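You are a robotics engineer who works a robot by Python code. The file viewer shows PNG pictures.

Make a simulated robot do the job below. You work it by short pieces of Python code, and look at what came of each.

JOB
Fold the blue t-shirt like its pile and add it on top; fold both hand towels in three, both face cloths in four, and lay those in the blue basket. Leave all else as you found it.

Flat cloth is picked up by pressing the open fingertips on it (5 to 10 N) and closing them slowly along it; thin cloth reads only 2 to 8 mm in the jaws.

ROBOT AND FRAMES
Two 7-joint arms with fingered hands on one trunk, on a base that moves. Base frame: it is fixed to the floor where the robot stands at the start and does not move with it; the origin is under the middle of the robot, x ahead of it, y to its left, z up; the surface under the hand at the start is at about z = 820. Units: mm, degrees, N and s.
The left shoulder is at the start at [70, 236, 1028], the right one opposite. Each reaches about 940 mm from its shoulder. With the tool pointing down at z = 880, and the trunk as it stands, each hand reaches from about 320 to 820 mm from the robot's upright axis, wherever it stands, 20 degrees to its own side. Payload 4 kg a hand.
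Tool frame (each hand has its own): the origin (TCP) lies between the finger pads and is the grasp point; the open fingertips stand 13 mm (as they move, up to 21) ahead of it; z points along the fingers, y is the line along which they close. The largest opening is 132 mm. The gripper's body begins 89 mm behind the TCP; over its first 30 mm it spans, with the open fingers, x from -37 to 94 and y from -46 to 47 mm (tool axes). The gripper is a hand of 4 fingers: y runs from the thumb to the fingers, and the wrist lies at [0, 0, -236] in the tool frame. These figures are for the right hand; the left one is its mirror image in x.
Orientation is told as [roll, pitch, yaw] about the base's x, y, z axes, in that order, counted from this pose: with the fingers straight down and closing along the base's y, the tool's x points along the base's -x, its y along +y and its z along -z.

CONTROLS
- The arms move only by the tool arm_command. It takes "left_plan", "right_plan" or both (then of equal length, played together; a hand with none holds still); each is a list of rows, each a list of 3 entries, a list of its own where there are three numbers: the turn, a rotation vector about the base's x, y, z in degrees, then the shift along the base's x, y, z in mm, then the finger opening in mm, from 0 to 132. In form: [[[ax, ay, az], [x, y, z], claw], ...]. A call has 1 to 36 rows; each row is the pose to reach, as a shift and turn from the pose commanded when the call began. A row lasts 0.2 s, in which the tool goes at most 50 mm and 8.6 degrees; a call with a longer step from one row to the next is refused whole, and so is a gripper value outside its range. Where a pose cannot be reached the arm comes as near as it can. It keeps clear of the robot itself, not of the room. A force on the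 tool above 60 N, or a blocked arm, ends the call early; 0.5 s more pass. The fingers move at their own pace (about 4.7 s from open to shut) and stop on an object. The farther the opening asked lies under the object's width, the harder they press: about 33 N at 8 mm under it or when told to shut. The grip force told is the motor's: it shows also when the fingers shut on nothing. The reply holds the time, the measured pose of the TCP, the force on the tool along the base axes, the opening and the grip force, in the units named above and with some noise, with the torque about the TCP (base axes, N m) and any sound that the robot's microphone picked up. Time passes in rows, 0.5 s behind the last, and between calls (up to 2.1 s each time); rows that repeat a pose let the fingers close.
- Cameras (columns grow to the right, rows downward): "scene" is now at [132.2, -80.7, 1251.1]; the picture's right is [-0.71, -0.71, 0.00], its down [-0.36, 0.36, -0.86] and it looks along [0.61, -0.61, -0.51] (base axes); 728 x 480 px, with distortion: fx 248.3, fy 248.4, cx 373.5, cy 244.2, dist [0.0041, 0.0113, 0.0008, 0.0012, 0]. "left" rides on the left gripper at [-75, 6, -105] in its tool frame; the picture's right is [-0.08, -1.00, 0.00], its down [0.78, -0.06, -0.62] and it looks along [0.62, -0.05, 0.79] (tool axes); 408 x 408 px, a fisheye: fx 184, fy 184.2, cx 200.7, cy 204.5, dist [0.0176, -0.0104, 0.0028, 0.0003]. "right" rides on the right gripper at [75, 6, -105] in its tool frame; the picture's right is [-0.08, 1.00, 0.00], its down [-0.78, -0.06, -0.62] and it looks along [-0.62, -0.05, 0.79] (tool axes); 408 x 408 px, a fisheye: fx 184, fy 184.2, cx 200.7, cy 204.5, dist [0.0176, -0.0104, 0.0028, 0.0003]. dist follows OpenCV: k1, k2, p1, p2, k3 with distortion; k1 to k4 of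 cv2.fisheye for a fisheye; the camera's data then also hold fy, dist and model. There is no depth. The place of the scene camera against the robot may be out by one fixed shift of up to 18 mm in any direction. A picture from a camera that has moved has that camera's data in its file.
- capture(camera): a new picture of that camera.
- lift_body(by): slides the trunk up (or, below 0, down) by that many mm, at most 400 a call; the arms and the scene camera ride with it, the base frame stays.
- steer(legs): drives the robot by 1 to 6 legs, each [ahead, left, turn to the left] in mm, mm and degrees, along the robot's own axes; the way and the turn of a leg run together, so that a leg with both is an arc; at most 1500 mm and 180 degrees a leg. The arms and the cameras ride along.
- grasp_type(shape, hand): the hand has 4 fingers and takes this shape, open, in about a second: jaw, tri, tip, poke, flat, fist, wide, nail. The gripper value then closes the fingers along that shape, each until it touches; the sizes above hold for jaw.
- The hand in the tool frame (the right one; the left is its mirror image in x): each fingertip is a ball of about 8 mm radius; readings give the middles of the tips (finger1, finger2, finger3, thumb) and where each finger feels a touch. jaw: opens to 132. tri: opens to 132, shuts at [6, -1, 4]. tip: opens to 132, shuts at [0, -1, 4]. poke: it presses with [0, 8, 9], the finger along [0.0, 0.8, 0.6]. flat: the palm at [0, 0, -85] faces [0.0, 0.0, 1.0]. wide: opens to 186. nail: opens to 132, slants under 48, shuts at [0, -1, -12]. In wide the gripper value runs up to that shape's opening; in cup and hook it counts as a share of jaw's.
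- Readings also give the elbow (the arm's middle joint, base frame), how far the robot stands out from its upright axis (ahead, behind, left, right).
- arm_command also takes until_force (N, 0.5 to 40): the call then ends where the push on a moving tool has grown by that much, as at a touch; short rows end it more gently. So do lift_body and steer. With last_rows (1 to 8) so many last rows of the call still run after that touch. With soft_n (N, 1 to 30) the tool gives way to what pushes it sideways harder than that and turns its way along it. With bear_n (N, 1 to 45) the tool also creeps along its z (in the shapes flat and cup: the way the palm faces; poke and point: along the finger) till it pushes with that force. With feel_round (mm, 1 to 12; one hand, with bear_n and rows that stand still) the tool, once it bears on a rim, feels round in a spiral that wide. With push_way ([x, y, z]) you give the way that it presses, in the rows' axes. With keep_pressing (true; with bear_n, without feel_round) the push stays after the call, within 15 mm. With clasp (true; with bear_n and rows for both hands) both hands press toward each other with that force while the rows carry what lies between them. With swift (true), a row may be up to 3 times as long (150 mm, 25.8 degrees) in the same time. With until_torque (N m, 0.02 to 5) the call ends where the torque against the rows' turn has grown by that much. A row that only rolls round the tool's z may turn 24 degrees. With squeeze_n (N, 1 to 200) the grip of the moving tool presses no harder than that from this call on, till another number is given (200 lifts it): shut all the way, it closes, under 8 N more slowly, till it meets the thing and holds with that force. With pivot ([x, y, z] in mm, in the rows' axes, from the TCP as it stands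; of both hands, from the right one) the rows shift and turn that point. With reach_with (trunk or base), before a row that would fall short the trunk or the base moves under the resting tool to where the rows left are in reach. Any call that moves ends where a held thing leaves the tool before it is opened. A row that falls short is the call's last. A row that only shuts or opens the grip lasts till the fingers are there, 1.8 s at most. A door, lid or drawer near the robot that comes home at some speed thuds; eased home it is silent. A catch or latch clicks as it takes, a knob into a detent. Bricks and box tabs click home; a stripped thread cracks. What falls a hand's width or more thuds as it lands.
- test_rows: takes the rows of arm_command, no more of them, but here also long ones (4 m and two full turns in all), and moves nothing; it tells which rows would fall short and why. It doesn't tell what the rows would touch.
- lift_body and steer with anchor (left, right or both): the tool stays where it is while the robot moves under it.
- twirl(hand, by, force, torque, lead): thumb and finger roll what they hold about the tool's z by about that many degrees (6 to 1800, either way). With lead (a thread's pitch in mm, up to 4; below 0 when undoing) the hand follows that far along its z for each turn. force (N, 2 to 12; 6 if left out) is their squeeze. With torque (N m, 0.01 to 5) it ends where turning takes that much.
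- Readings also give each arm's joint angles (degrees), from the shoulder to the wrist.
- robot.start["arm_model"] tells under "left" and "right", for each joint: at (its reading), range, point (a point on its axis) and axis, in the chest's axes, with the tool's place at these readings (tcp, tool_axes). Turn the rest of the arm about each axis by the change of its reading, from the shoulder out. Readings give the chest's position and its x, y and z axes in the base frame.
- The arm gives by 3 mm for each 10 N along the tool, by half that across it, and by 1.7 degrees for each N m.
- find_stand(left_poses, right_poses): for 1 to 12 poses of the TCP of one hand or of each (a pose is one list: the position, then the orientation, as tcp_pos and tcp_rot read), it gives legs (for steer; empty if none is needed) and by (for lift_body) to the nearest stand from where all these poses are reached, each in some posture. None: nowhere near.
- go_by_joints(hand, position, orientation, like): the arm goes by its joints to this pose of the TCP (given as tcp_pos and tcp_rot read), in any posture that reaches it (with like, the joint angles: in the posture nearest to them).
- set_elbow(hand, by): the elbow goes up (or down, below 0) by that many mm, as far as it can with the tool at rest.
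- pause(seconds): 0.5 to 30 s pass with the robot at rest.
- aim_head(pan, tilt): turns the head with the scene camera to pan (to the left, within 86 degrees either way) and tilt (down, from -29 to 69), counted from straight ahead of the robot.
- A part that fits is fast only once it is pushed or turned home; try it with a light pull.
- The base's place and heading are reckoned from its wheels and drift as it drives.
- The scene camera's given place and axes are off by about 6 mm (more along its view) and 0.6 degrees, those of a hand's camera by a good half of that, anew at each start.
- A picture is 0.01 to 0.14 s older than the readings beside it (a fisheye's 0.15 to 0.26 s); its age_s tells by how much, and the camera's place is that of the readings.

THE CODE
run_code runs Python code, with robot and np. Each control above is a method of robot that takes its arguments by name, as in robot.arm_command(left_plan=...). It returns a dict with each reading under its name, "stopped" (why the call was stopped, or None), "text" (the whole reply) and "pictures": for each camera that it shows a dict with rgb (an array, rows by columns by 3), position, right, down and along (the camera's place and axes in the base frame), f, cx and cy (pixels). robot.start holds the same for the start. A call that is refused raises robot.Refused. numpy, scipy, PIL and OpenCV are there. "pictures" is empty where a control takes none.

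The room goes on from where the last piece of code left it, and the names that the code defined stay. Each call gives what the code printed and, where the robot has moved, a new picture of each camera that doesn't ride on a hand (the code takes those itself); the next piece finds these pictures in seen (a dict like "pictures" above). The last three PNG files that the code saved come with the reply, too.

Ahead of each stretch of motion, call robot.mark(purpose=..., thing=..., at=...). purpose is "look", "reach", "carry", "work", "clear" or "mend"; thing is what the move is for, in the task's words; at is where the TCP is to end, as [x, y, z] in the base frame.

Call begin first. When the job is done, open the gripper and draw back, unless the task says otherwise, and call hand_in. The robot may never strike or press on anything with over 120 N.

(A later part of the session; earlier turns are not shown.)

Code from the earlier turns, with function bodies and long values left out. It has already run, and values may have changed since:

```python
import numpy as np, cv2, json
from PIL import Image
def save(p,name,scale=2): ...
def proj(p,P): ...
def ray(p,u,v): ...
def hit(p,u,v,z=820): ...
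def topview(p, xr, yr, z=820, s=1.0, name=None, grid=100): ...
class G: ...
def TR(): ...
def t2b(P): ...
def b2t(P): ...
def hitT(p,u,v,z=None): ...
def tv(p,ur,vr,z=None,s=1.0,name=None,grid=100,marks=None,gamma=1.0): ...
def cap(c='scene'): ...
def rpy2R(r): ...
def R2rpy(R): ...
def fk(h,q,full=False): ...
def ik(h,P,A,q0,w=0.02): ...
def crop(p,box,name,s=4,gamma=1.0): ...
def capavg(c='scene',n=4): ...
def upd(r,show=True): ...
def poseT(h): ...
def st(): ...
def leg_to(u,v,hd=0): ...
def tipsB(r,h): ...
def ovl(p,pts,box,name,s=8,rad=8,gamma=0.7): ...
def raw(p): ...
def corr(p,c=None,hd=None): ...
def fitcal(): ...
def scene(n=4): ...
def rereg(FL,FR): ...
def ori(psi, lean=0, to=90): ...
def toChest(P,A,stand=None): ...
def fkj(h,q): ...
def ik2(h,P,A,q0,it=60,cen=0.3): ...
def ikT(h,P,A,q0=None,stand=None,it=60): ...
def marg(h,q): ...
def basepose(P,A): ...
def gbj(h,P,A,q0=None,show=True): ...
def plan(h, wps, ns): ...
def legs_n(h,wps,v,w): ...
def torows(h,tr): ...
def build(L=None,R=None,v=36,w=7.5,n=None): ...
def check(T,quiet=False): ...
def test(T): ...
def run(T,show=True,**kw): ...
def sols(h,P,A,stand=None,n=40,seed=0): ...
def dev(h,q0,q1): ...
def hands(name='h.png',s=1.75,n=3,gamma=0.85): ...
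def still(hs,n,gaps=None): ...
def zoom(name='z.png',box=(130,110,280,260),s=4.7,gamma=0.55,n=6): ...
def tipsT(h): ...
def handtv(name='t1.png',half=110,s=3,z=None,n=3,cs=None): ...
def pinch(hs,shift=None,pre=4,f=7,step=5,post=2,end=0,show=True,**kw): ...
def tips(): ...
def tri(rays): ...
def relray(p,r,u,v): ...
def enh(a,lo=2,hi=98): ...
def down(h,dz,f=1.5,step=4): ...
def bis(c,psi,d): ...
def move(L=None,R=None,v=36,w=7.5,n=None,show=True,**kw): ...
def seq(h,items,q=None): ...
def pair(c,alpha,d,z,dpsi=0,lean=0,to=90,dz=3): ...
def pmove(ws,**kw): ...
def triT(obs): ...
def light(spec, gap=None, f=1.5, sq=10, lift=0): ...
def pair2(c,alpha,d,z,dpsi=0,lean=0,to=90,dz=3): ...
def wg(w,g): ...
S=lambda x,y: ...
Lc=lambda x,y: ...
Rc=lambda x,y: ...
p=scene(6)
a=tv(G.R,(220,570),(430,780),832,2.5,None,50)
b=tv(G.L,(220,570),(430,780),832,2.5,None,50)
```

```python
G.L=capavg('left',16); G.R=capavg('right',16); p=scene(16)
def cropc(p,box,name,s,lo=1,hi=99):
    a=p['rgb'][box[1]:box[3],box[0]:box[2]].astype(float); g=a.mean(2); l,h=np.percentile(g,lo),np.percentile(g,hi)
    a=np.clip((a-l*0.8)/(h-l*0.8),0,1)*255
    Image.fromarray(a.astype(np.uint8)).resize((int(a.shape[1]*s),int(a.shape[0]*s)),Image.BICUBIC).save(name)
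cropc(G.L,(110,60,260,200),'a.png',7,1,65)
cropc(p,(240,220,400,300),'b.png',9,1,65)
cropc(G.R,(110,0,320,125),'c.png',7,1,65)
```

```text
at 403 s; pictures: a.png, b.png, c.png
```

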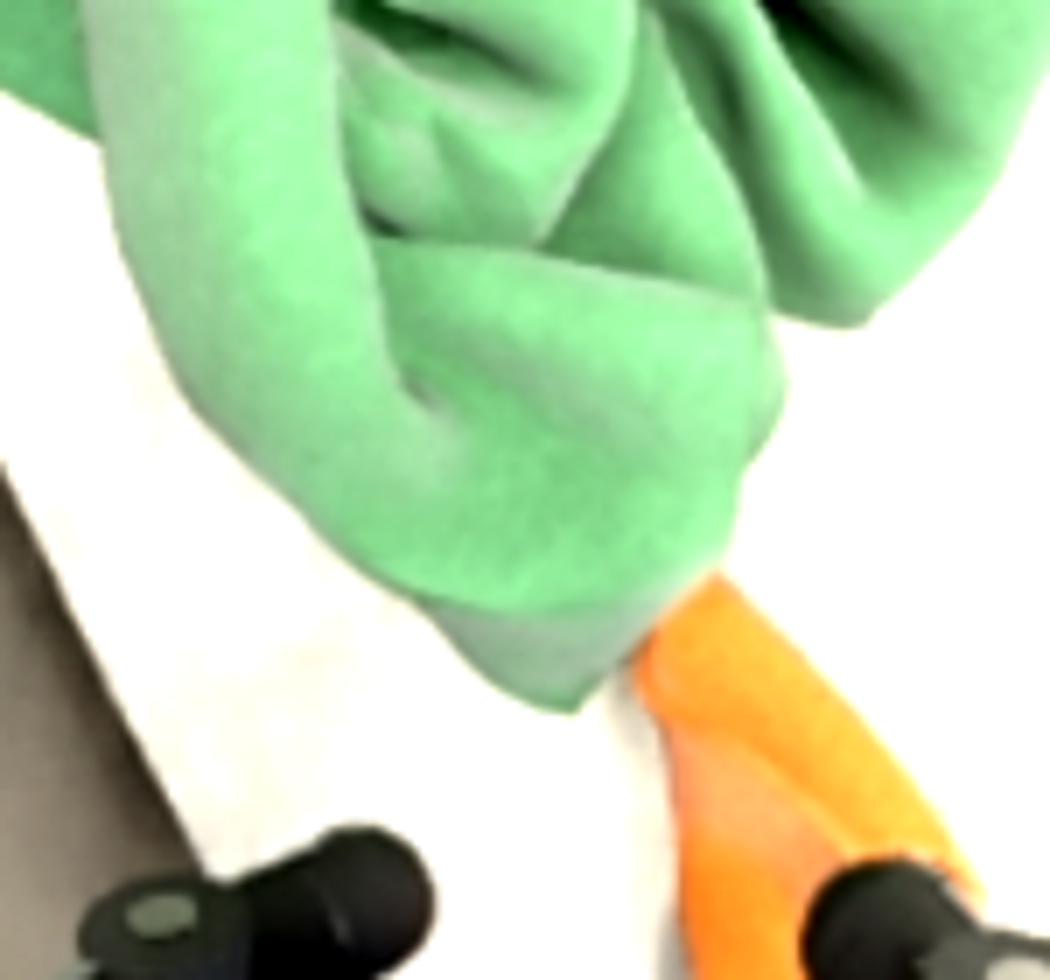

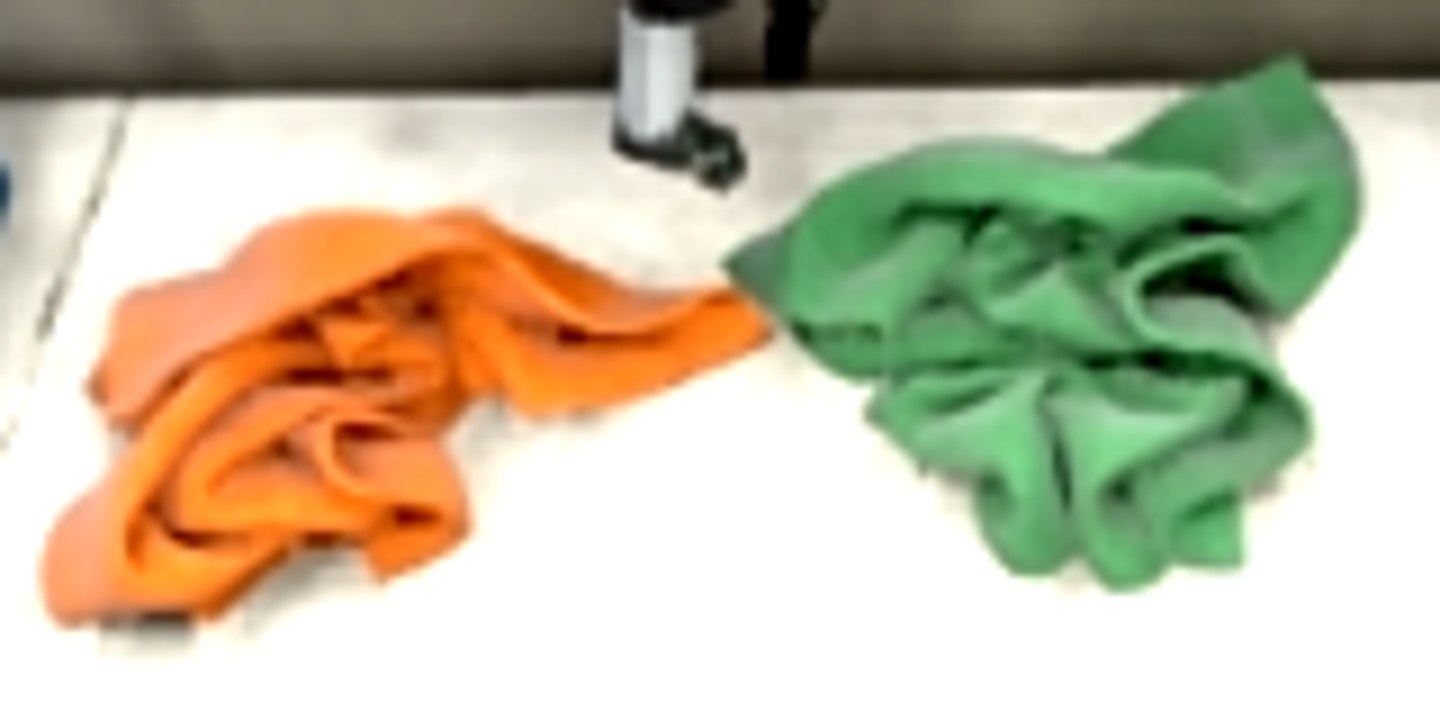

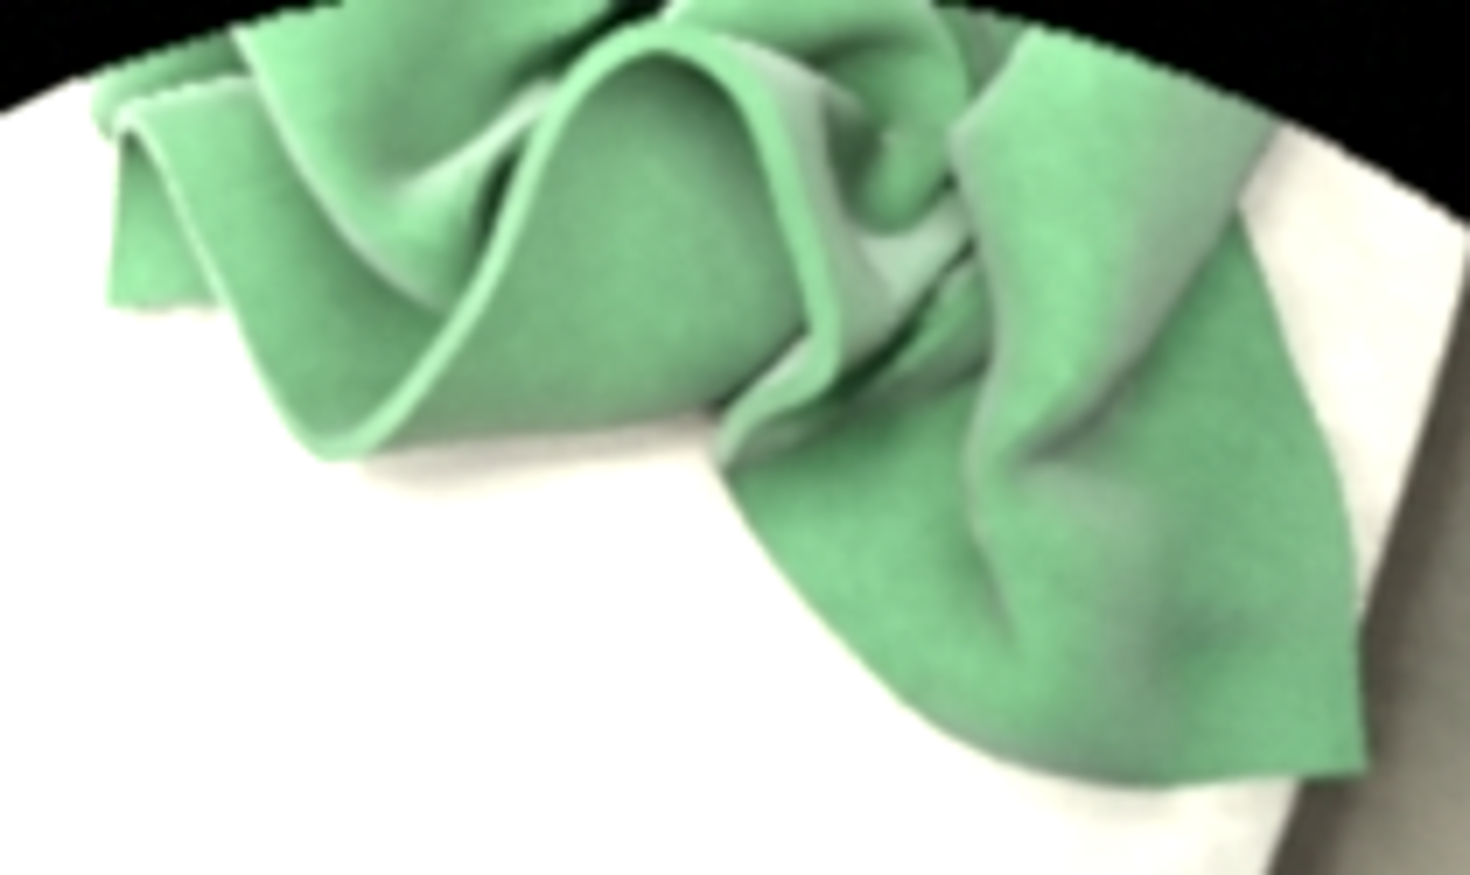

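```python
for lean in (12,18,24):
    for cz in (1365,1320):
        seq('left',[((429,-69,0,cz),np.array([461,702,834.]),ori(-10,lean,80))])
seq('right',[((429,-69,0,1365),np.array([441,496,836.]),ori(135,0,90))])
print(tips())
```

```text
left (429, -69, 0, 1365) [461. 702. 834.] err 53 7 m 1 [77, -16, -146, 24, -34, 25, 60]
   left (429, -69, 0, 1320) [461. 702. 834.] err 42 5 m 1 [80, -17, -146, 24, -37, 30, 60]
   left (429, -69, 0, 1365) [461. 702. 834.] err 39 4 m 1 [69, -20, -146, 9, -36, 26, 54]
   left (429, -69, 0, 1320) [461. 702. 834.] err 27 3 m 1 [73, -21, -146, 10, -40, 29, 53]
   left (429, -69, 0, 1365) [461. 702. 834.] err 26 2 m 1 [67, -21, -146, 7, -33, 21, 53]
   left (429, -69, 0, 1320) [461. 702. 834.] err 13 1 m 1 [72, -22, -146, 9, -37, 24, 53]
   right (429, -69, 0, 1365) [441. 496. 836.] err 0 0 m 23 [79, 0, -118, 58, -61, 5, 107]
left [[-23.4, 102.1, -11.7], [-0.4, 26.2, 6.0], [23.6, 101.9, -11.6], [0.6, -28.1, 3.8]] Tq [ 0.07 -0.02  0.  ] []
right [[22.9, 100.7, -11.0], [-0.6, 26.6, 6.1], [-23.1, 103.4, -12.5], [-0.7, -26.6, 4.1]] Tq [0.02 0.03 0.  ] []
None
at 403 s; pictures: none, as the robot has not moved
```

```python
def ik1(h,P,A,stand,q=None):
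    q=np.array(G.r[h+'_joint angles']) if q is None else q
    q,e,ea,ps=ikT(h,np.array(P,float),A,q,stand,it=100); return e,marg(h,q),q
for stand in [(480,-40,0,1365),(480,-40,0,1300),(520,-40,0,1365),(520,-40,0,1300),(520,-40,0,1250),(480,-60,-12,1365),(480,-60,-12,1300),(440,-60,-15,1300)]:
    out=[]
    for lean in (10,16,22):
        e,m,q=ik1('left',[461,702,834],ori(-10,lean,80),stand); out.append((lean,round(e),round(m),int(q[3])))
    e,m,q=ik1('right',[441,496,836],ori(135),stand)
    print(stand,out,'| R',round(e),round(m),q.round().astype(int).tolist())
```

```text
(480, -40, 0, 1365) [(10, 29, 1, 10), (16, 13, 1, 18), (22, 0, 8, 15)] | R 0 18 [77, -5, -116, 58, -62, 2, 112]
(480, -40, 0, 1300) [(10, 14, 1, 9), (16, 0, 8, 20), (22, 0, 19, 36)] | R 0 20 [88, -3, -118, 69, -63, 8, 120]
(520, -40, 0, 1365) [(10, 21, 1, 10), (16, 4, 1, 13), (22, 0, 19, 27)] | R 0 10 [76, -13, -115, 48, -64, 4, 110]
(520, -40, 0, 1300) [(10, 5, 1, 16), (16, 0, 17, 27), (22, 0, 26, 44)] | R 0 13 [86, -10, -117, 61, -64, 9, 119]
(520, -40, 0, 1250) [(10, 0, 5, 23), (16, 0, 22, 38), (22, 0, 29, 51)] | R 0 14 [94, -9, -118, 68, -64, 14, 124]
(480, -60, -12, 1365) [(10, 5, 1, 14), (16, 0, 23, 24), (22, 0, 34, 41)] | R 3 1 [43, -22, -33, 36, -47, -79, 27]
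(480, -60, -12, 1300) [(10, 0, 17, 24), (16, 0, 31, 42), (22, 0, 34, 54)] | R 5 1 [70, -22, -83, 30, -80, -22, 82]
(440, -60, -15, 1300) [(10, 0, 16, 24), (16, 0, 30, 41), (22, 0, 34, 53)] | R 1 1 [75, -22, -98, 33, -77, -6, 86]
at 403 s; pictures: none, as the robot has not moved
```

```python
robot.mark(purpose='reach',thing='green hand towel',at=t2b([460,695,885]).tolist())
# arm poses given before the shift of the base (+86,+29) and the trunk (-95)
move(L=[((320,600,985),ori(20,8,85),44),((368,650,1000),ori(-10,13,80),44)],R=[((540,500,1000),ori(125),36),((520,440,1020),ori(135),36)],show=False)
upd(robot.steer(legs=[leg_to(515,-40,0)]),False)
upd(robot.lift_body(by=-95))
hands()
a=tv(G.L,(360,560),(600,780),828,4,'a.png',50,marks=list(tipsT('left')),gamma=0.8)
```

```text
t 409.7 base uv [514. -38.] hd -0.3 chest z 1272.7
  left [452.3 677.6 906.5] y [ 0.98 -0.18  0.01] z [ 0.04  0.22 -0.97] gap 42.0 gf 0.0 F [-0.3 -0.4  0.2] q [99, 4, -127, 57, -54, 16, 51]
  right [604.4 467.5 926.4] y [-0.71  0.71  0.  ] z [-0.  0. -1.] gap 33.7 gf 0.2 F [ 0.1 -0.3 -0.1] q [104, 21, -115, 102, -68, 9, 125]
at 410 s; pictures: scene, h.png, a.png
```

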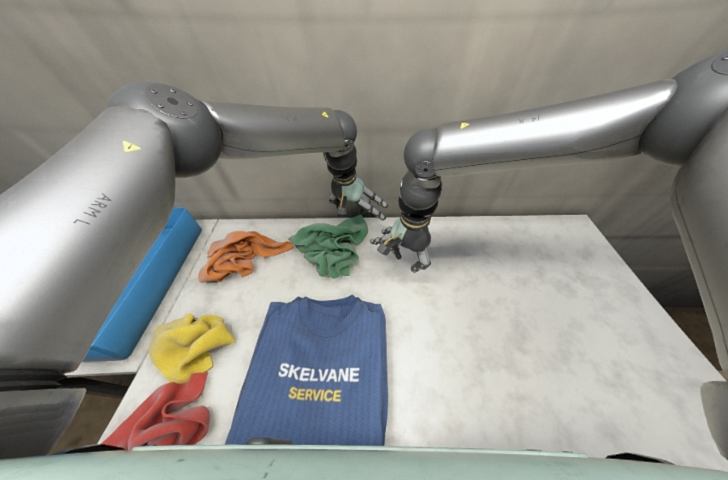

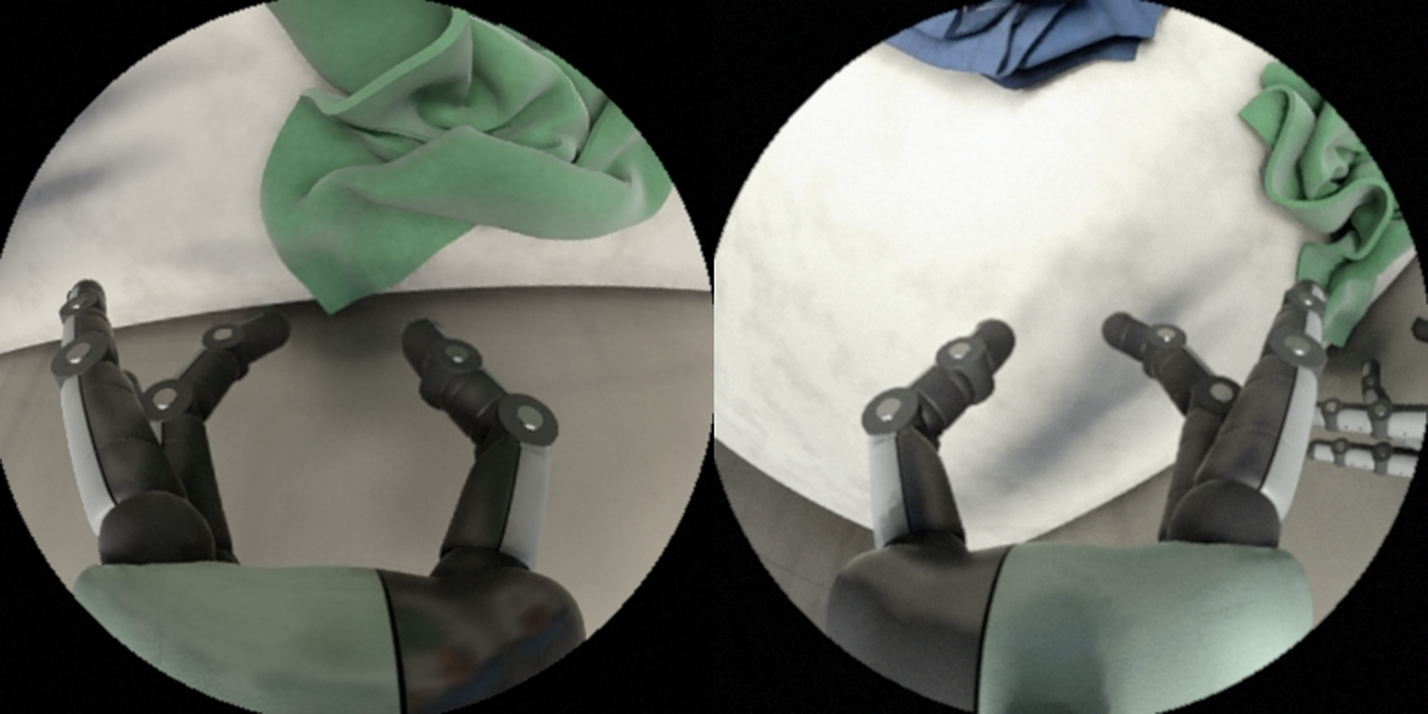

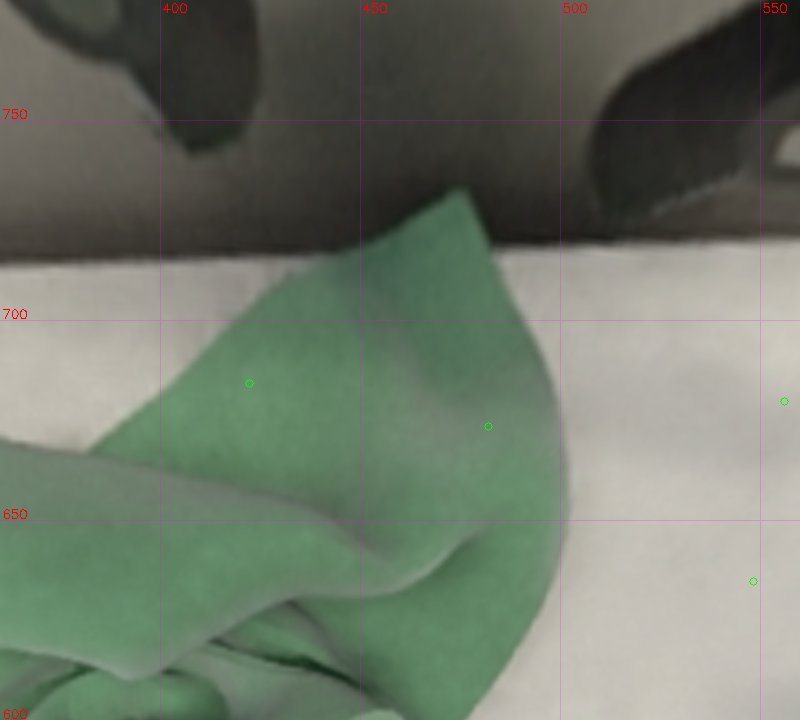

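```python
robot.mark(purpose='reach',thing='green hand towel',at=t2b([464,702,833]).tolist())
move(L=[((463,698,843),ori(-10,13,80),44)],v=22,show=False)
pinch(['left'],pre=4,f=5,end=0,post=2,squeeze_n=12)
robot.mark(purpose='carry',thing='green hand towel',at=t2b([450,690,900]).tolist())
move(L=[((450,690,900),ori(-5,12,80),0)],v=18)
hands()
```

```text
t 417.4 base uv [514. -38.] hd -0.3 chest z 1271.1
  left [464.3 702.3 831.4] y [ 0.98 -0.17 -0.01] z [ 0.03  0.23 -0.97] gap 10.6 gf 12.1 F [-0.5 -0.4  5.6] q [86, -7, -130, 31, -51, 22, 43]
  right [604.9 467.2 926. ] y [-0.71  0.71  0.  ] z [-0.  0. -1.] gap 33.7 gf 0.1 F [ 0.1  0.  -0.1] q [104, 21, -115, 102, -68, 9, 125]
   > left_touch: [[-24.9, 83.7, 8.5], -, -, -]
t 419.4 base uv [514. -38.] hd -0.3 chest z 1271.1
  left [450.  688.6 898.1] y [ 1.   -0.09  0.02] z [ 0.04  0.2  -0.98] gap 9.7 gf 12.5 F [-0.  -0.5  0. ] q [94, 2, -122, 47, -59, 17, 48]
  right [604.6 467.4 925.9] y [-0.71  0.71  0.  ] z [-0.  0. -1.] gap 33.7 gf 0.0 F [-0.  -0.2 -0.1] q [104, 21, -115, 102, -68, 9, 125]
at 419 s; pictures: scene, h.png
```

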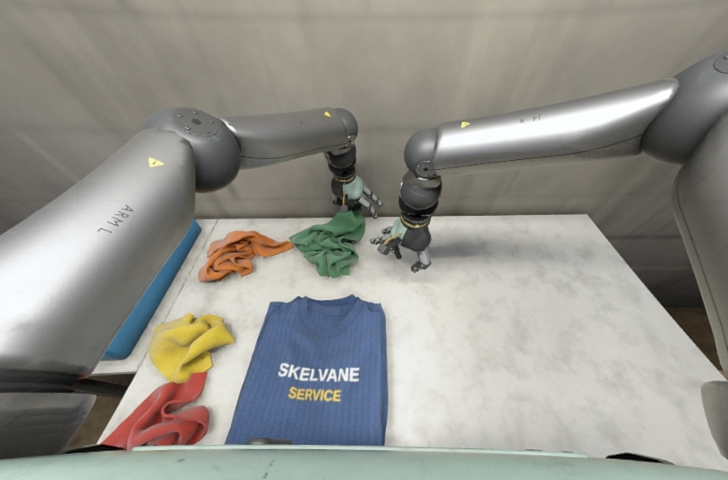

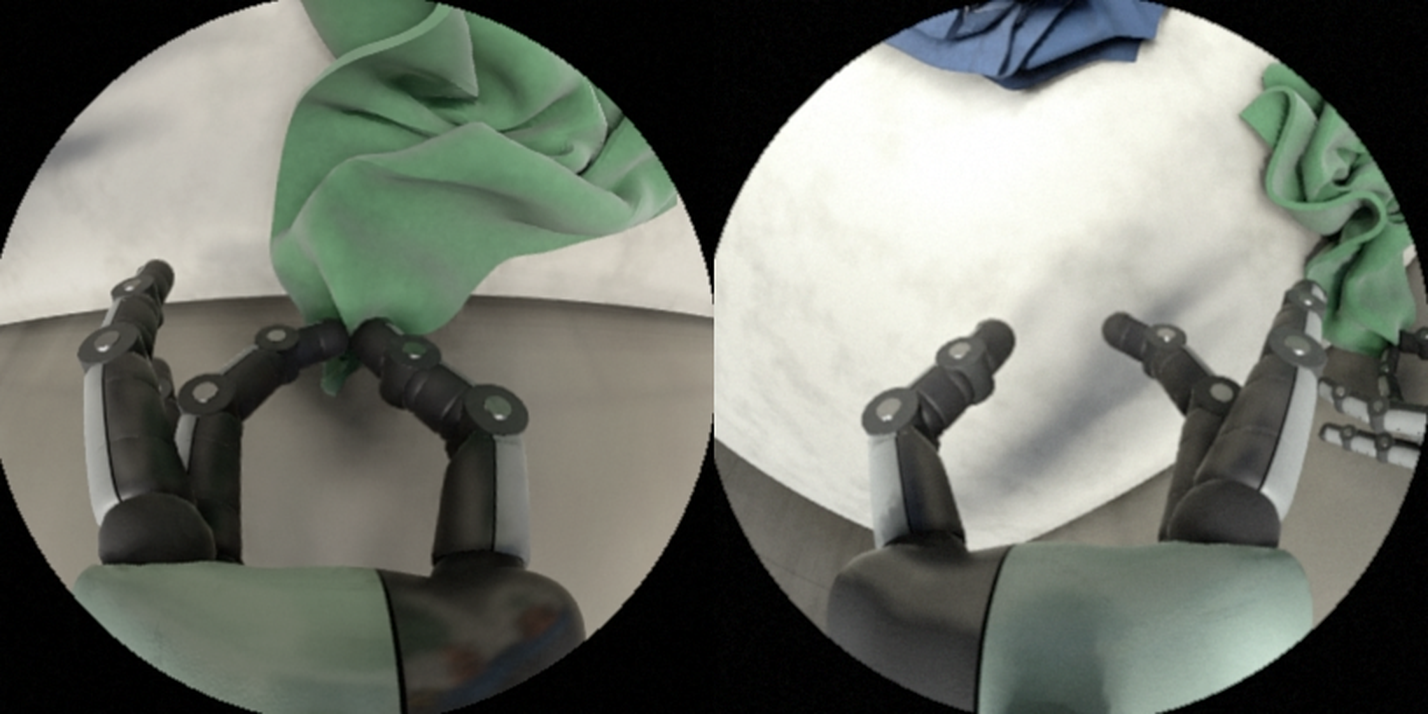

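```python
robot.mark(purpose='reach',thing='green hand towel',at=t2b([455,485,885]).tolist())
move(L=[((385,672,965),ori(10,10,85),0)],R=[((462,478,888),ori(135,0,135),34)],v=26)
hands()
a=tv(G.R,(360,540),(420,600),828,4,'a.png',50,marks=list(tipsT('right')),gamma=0.8)
```

```text
t 421.6 base uv [514. -38.] hd -0.3 chest z 1269.3
  left [383.8 672.3 964.9] y [0.98 0.17 0.04] z [ 0.01  0.17 -0.99] gap 7.9 gf 11.4 F [-0.2 -0.4  0.2] q [101, 12, -115, 58, -68, 14, 59]
  right [461.5 478.9 888. ] y [-0.71  0.71  0.  ] z [ 0.  0. -1.] gap 31.9 gf 0.1 F [ 0.2 -0.2 -0.2] q [98, -2, -114, 80, -67, 11, 128]
at 422 s; pictures: scene, h.png, a.png
```

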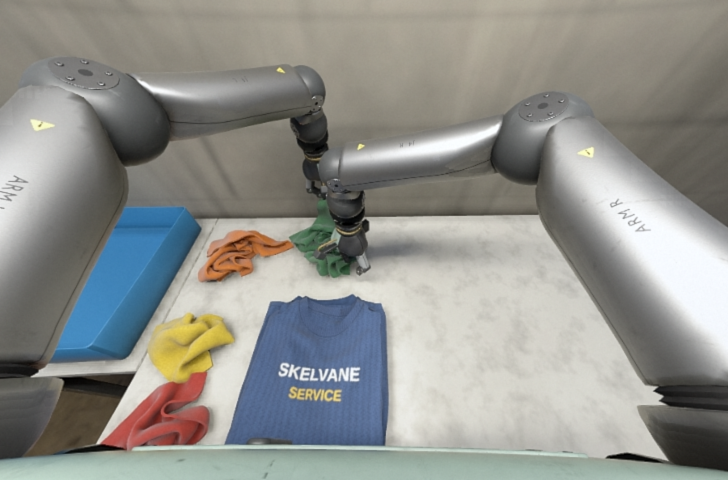

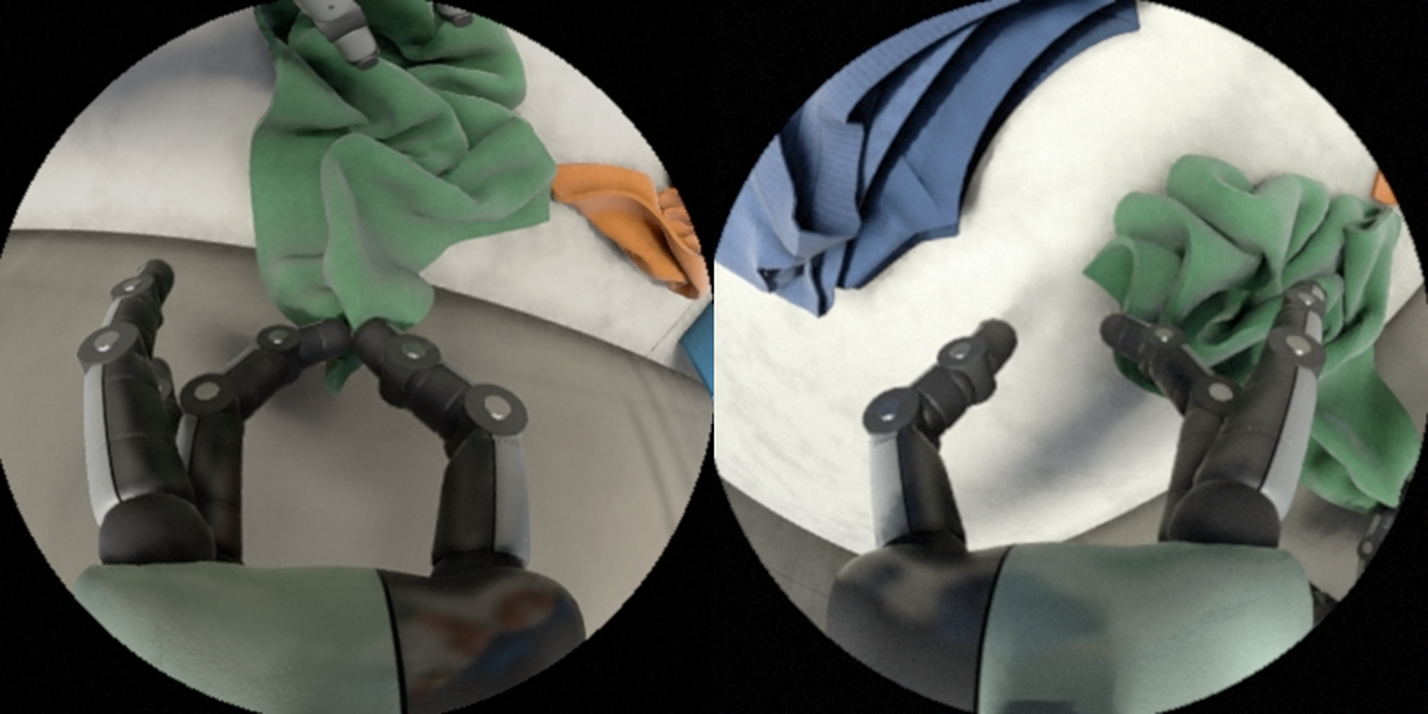

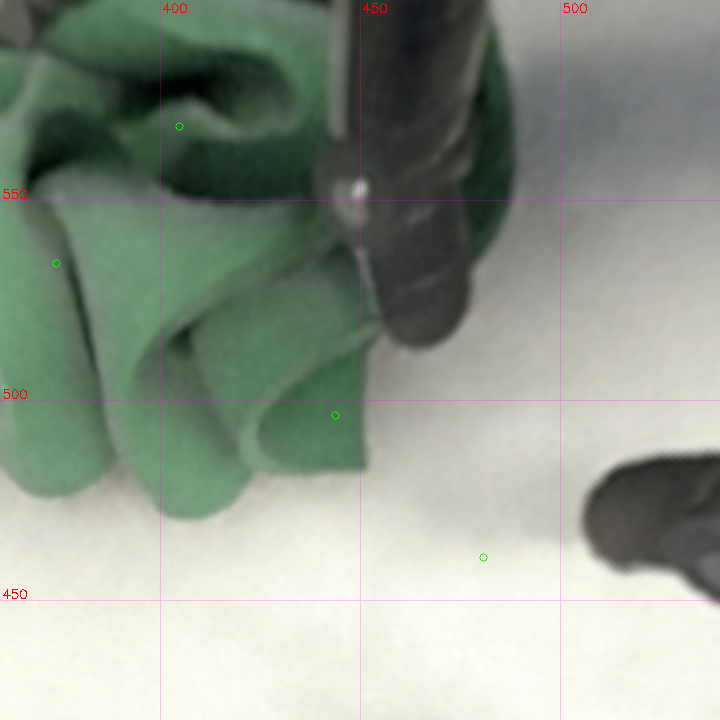

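```python
robot.mark(purpose='reach',thing='green hand towel',at=t2b([441,494,838]).tolist())
move(R=[((446,489,862),ori(135,7,135),36),((441,494,845),None,36)],v=16,show=False)
pinch(['right'],pre=4,f=5,end=0,post=2,squeeze_n=12)
robot.mark(purpose='carry',thing='green hand towel',at=t2b([500,485,900]).tolist())
move(R=[((455,488,875),ori(133,4,135),0),((500,485,910),ori(128),0)],v=18)
hands()
```

```text
t 428.7 base uv [514. -38.] hd -0.3 chest z 1270.1
  left [384.  672.4 965. ] y [0.98 0.17 0.04] z [ 0.01  0.17 -0.99] gap 5.7 gf 12.1 F [-0.3 -0.4  0.2] q [101, 12, -115, 58, -68, 14, 59]
  right [439.9 495.  838.8] y [-0.7   0.7   0.12] z [-0.09  0.08 -0.99] gap 13.0 gf 12.0 F [-0.4  0.4  5.2] q [92, -2, -116, 79, -58, 3, 127]
t 430.7 base uv [514. -38.] hd -0.3 chest z 1271.6
  left [384.9 672.  965.7] y [0.98 0.17 0.04] z [ 0.01  0.17 -0.99] gap 5.7 gf 12.1 F [-0.2 -0.4 -0.4] q [102, 12, -117, 59, -67, 15, 60]
  right [500.8 483.9 908.7] y [-0.62  0.78 -0.  ] z [ 0. -0. -1.] gap 6.6 gf 12.3 F [ 0.1 -0.4 -0.4] q [100, 4, -113, 86, -68, 11, 133]
at 431 s; pictures: scene, h.png
```

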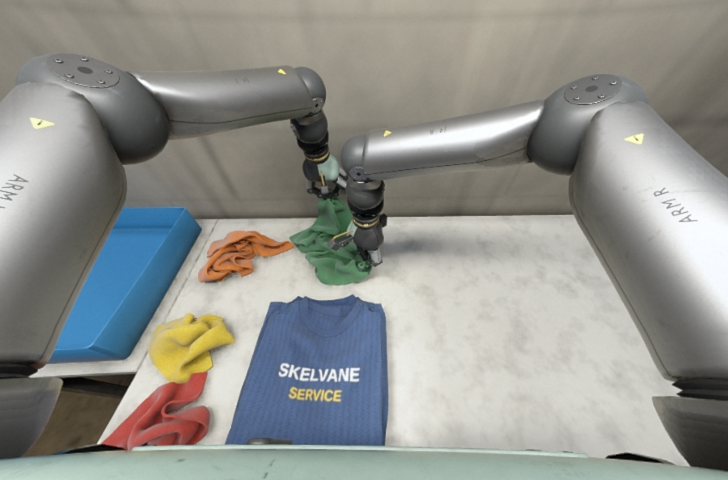

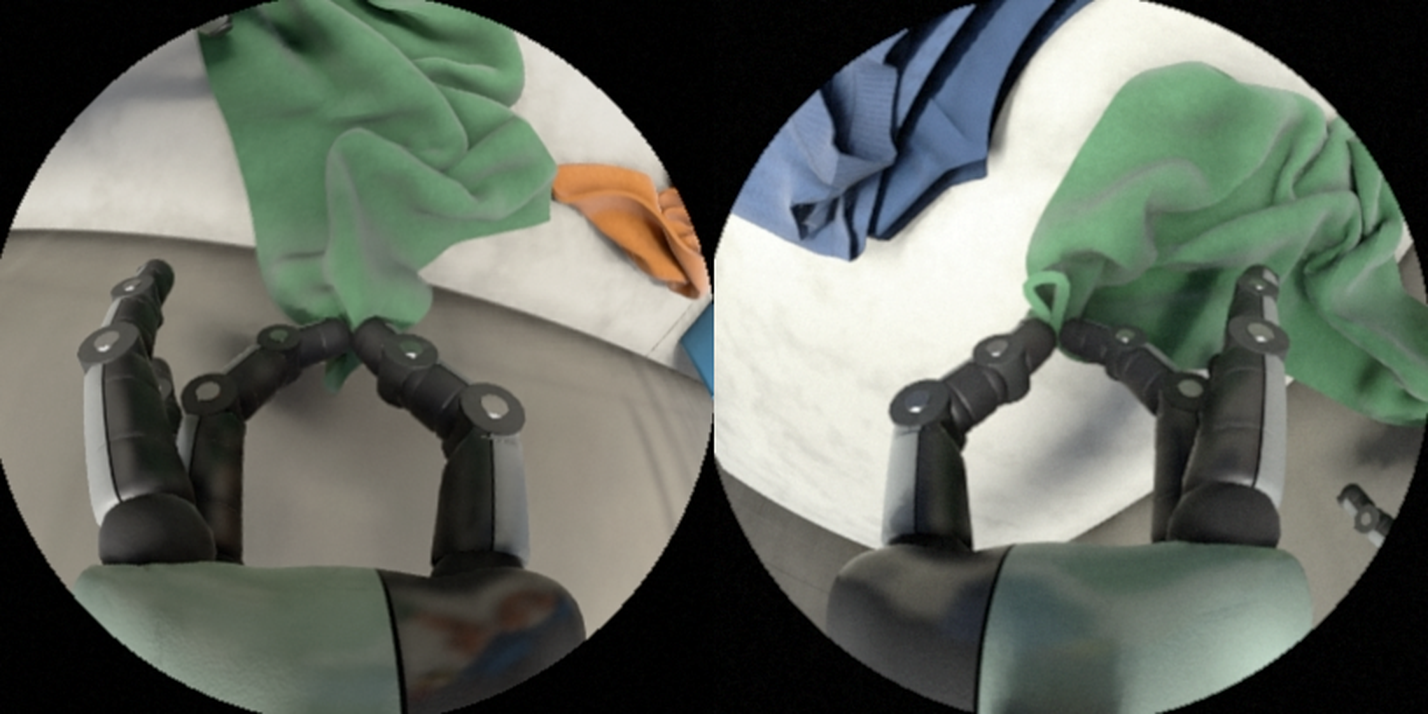

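```python
robot.mark(purpose='carry',thing='green hand towel',at=t2b([515,530,1200]).tolist())
move(L=[((360,610,1040),ori(35,5,90),0),((345,545,1130),ori(55),0)],R=[((600,500,1010),ori(120),0),((680,525,1130),ori(112),0)],v=30,show=False)
upd(robot.lift_body(by=110))
hands()
p=scene(4); crop(p,(220,150,520,380),'a.png',4,0.8)
```

```text
t 436.4 base uv [514. -38.] hd -0.3 chest z 1381.5
  left [ 344.7  545.5 1238.6] y [ 0.57  0.82 -0.  ] z [-0. -0. -1.] gap 5.7 gf 11.8 F [-0.1 -0.4  0. ] q [130, 21, -126, 87, -73, 38, 114]
  right [ 680.6  525.3 1238.5] y [-0.37  0.93 -0.  ] z [ 0.01  0.   -1.  ] gap 6.2 gf 11.6 F [-0.2 -0.2 -0.6] q [132, 23, -124, 92, -73, 37, 131]
at 438 s; pictures: scene, h.png, a.png
```

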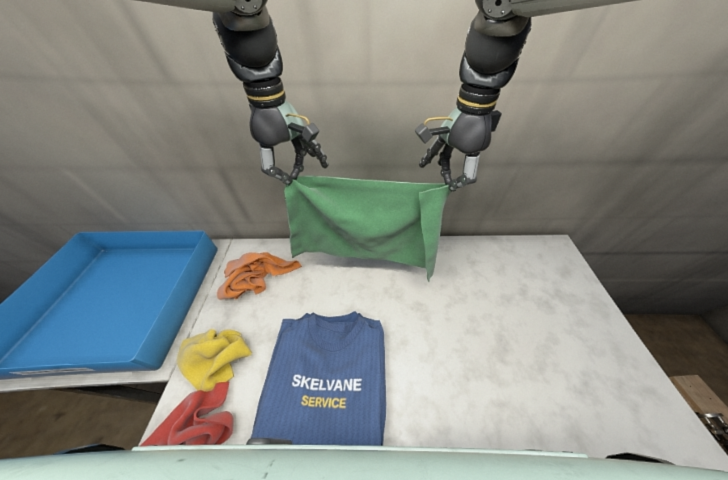

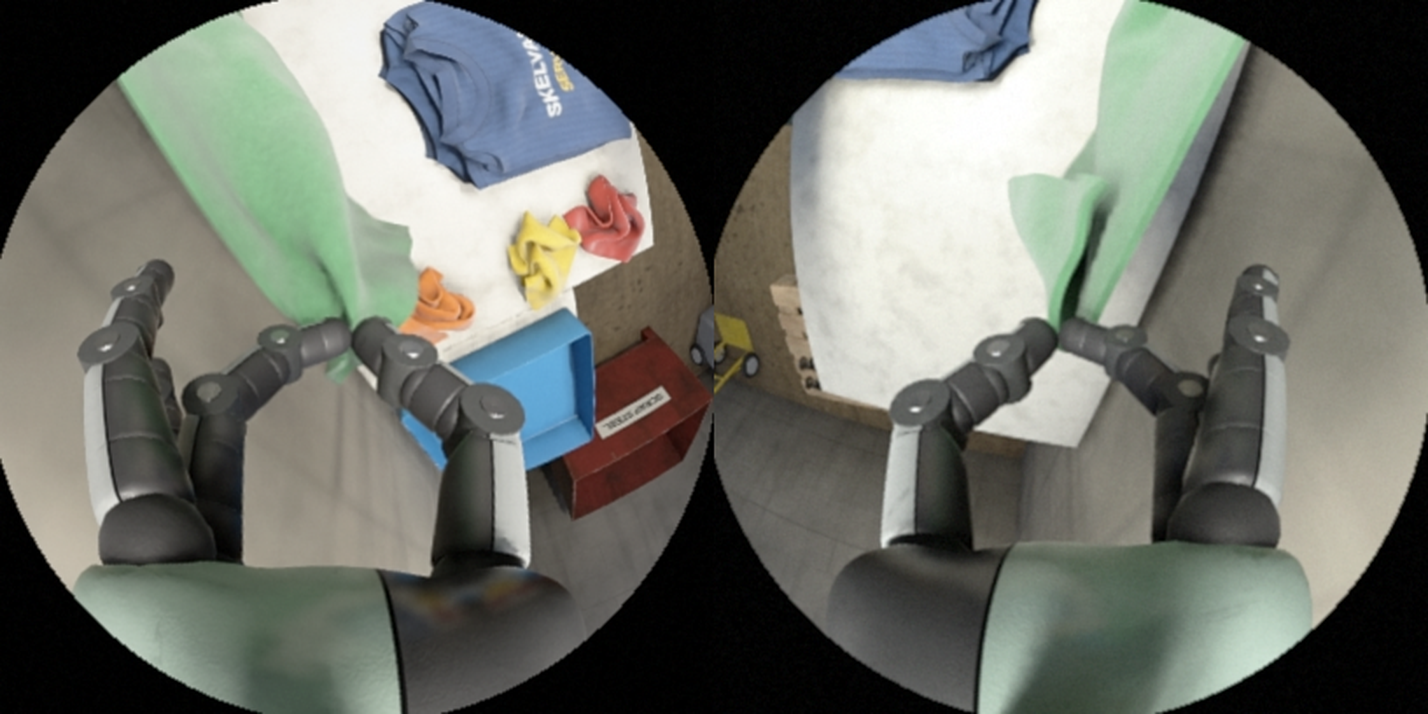

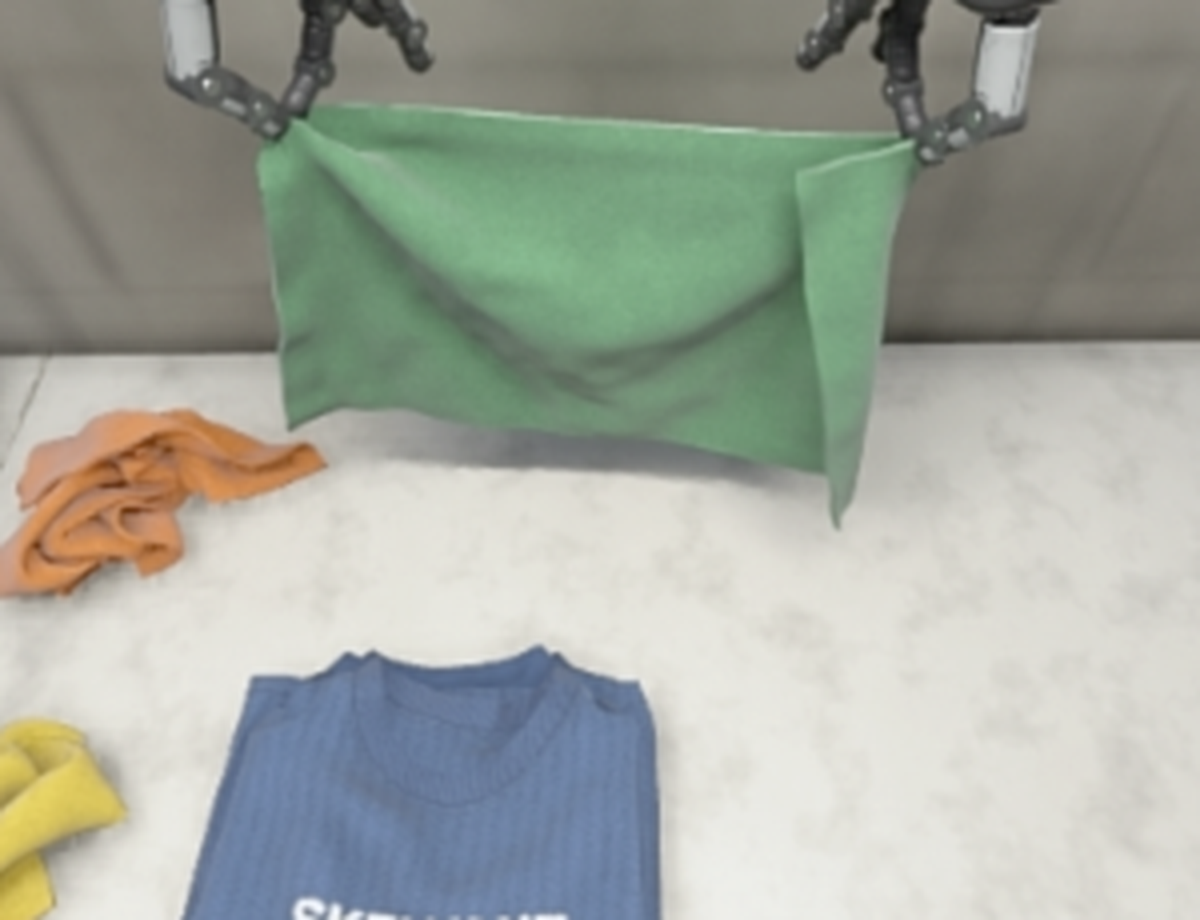

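```python
def hitV(p,px,py,v):
    a=hitT(p,px,py,800.); b=hitT(p,px,py,1200.); t=(v-a[1])/(b[1]-a[1]); return (a+t*(b-a)).round()
S=lambda x,y:(220+x/4,150+y/4)
for n_,xy,v in (('BL',(290,430),535),('BR',(838,528),490),('bottom mid',(560,433),535),('cuff corner',(800,175),500),('TL',(310,105),560)): print(n_,hitV(p,*S(*xy),v))
Lh=lambda x,y:(G.L,x/1.75,y/1.75); Rh=lambda x,y:(G.R,x/1.75-408,y/1.75)
print('cuff corner',triT([(p,*S(800,175)),Rh(1103,178)]),'BR',triT([(p,*S(838,528)),Rh(1010,180)]),'BL',triT([(p,*S(290,430)),Lh(410,227)]))
def pr(c,al,d,z,psL,psR,lean=(0,0),to=(90,90),dz=3,g=0):
    e=np.array([np.cos(np.radians(al)),np.sin(np.radians(al))])*d/2
    return ((*(np.array(c)-e),z),ori(psL,lean[0],to[0]),g),((*(np.array(c)+e),z+dz),ori(psR,lean[1],to[1]),g)
def chk(ws,stand):
    for h,i in (('left',0),('right',1)):
        seq(h,[(stand,np.round(w[i][0]),w[i][1]) for w in ws])
chk([pr((800,380),-40,334,1220,15,130),pr((740,320),-75,334,1200,-20,147),pr((790,330),-75,334,1110,-20,147),pr((920,350),-75,334,980,-20,147),pr((1040,375),-75,334,850,-20,147)],(900,-140,0,1381))
```

```text
BL [282. 535. 954.]
BR [699. 490. 886.]
bottom mid [484. 535. 950.]
cuff corner [ 618.  500. 1230.]
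TL [ 356.  560. 1228.]
cuff corner (array([ 621.,  520., 1214.]), [2.5, 2.5]) BR (array([677., 453., 951.]), [5.2, 5.2]) BL (array([ 302.,  497., 1008.]), [0.4, 0.4])
   left (900, -140, 0, 1381) [ 672.  487. 1220.] err 0 0 m 13 [127, 20, -134, 75, -71, 41, 63]
   left (900, -140, 0, 1381) [ 697.  481. 1200.] err 0 0 m 15 [125, 19, -132, 78, -69, 38, 33]
   left (900, -140, 0, 1381) [ 747.  491. 1110.] err 0 0 m 18 [113, 15, -128, 74, -66, 30, 38]
   left (900, -140, 0, 1381) [877. 511. 980.] err 0 0 m 16 [92, -7, -127, 44, -64, 28, 37]
   left (900, -140, 0, 1381) [997. 536. 850.] err 43 7 m 1 [77, -22, -146, 26, -42, 34, 52]
   right (900, -140, 0, 1381) [ 928.  273. 1223.] err 0 0 m 20 [135, 16, -112, 117, -61, 35, 152]
   right (900, -140, 0, 1381) [ 783.  159. 1203.] err 0 0 m 13 [131, -6, -97, 114, -61, 32, 159]
   right (900, -140, 0, 1381) [ 833.  169. 1113.] err 0 0 m 14 [120, -3, -105, 122, -61, 17, 158]
   right (900, -140, 0, 1381) [963. 189. 983.] err 0 0 m 15 [102, 14, -121, 129, -60, -8, 143]
   right (900, -140, 0, 1381) [1083.  214.  853.] err 0 0 m 25 [77, 39, -120, 116, -59, -25, 106]
at 438 s; pictures: none, as the robot has not moved
```

```python
al=-74; d=np.array([np.cos(np.radians(al+90)),np.sin(np.radians(al+90))]); c0=np.array([775.,280])
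ws=[pr((840,400),-40,334,1200,15,130),pr(c0-45*d,al,334,1165,-20,150),pr(c0+5*d,al,334,1110,-20,150),pr(c0+140*d,al,334,985,-20,150,(8,0),(80,90)),pr(c0+275*d,al,334,850,-20,150,(16,0),(60,90))]
chk(ws,(910,-115,0,1381))
```

```text
left (910, -115, 0, 1381) [ 712.  507. 1200.] err 0 0 m 15 [125, 19, -132, 77, -69, 38, 68]
   left (910, -115, 0, 1381) [ 686.  428. 1165.] err 0 0 m 16 [127, 33, -129, 101, -68, 27, 43]
   left (910, -115, 0, 1381) [ 734.  442. 1110.] err 0 0 m 19 [118, 26, -126, 97, -65, 22, 47]
   left (910, -115, 0, 1381) [864. 479. 985.] err 0 0 m 24 [98, 10, -119, 82, -60, 4, 53]
   left (910, -115, 0, 1381) [993. 516. 850.] err 0 0 m 14 [72, -9, -110, 43, -51, -6, 34]
   right (910, -115, 0, 1381) [ 968.  293. 1203.] err 0 0 m 21 [134, 20, -114, 122, -61, 31, 151]
   right (910, -115, 0, 1381) [ 778.  107. 1168.] err 0 0 m 3 [125, -14, -90, 119, -64, 25, 169]
   right (910, -115, 0, 1381) [ 826.  121. 1113.] err 0 0 m 4 [118, -10, -97, 127, -64, 15, 168]
   right (910, -115, 0, 1381) [956. 158. 988.] err 0 0 m 8 [102, 7, -120, 136, -61, -11, 153]
   right (910, -115, 0, 1381) [1085.  195.  853.] err 0 0 m 22 [75, 39, -121, 122, -60, -31, 109]
at 438 s; pictures: none, as the robot has not moved
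```

```python
c0=np.array([780.,298]); robot.mark(purpose='carry',thing='green hand towel',at=t2b([*(c0-45*d),1165]).tolist())
upd(robot.steer(legs=[leg_to(910,-115,0)]),False)
pmove([pr((850,400),-38,332,1205,15,140),pr(c0-45*d,al,332,1165,-20,172)],v=30)
hands()
p=scene(4); crop(p,(150,130,500,450),'a.png',3,0.8)
```

```text
STOPPED: stopped in row 8 (left hand): the held thing left the tool; the commanded pose is now the measured one
t 443.3 base uv [ 900. -115.] hd 0.2 chest z 1381.6
  left [ 714.9  501.3 1198.5] y [0.99 0.17 0.  ] z [ 0. -0. -1.] gap 0.0 gf 3.1 F [-0.4 -0.4  0.2] q [126, 19, -132, 81, -68, 38, 66]
  right [ 956.5  269.7 1201.9] y [-0.82  0.58  0.  ] z [-0. -0. -1.] gap 5.9 gf 12.3 F [ 0.2 -0.3 -0.3] q [132, 21, -109, 126, -64, 30, 141]
   > stopped in row 8 (left hand): the held thing left the tool; the commanded pose is now the measured one
at 445 s; pictures: scene, h.png, a.png
```

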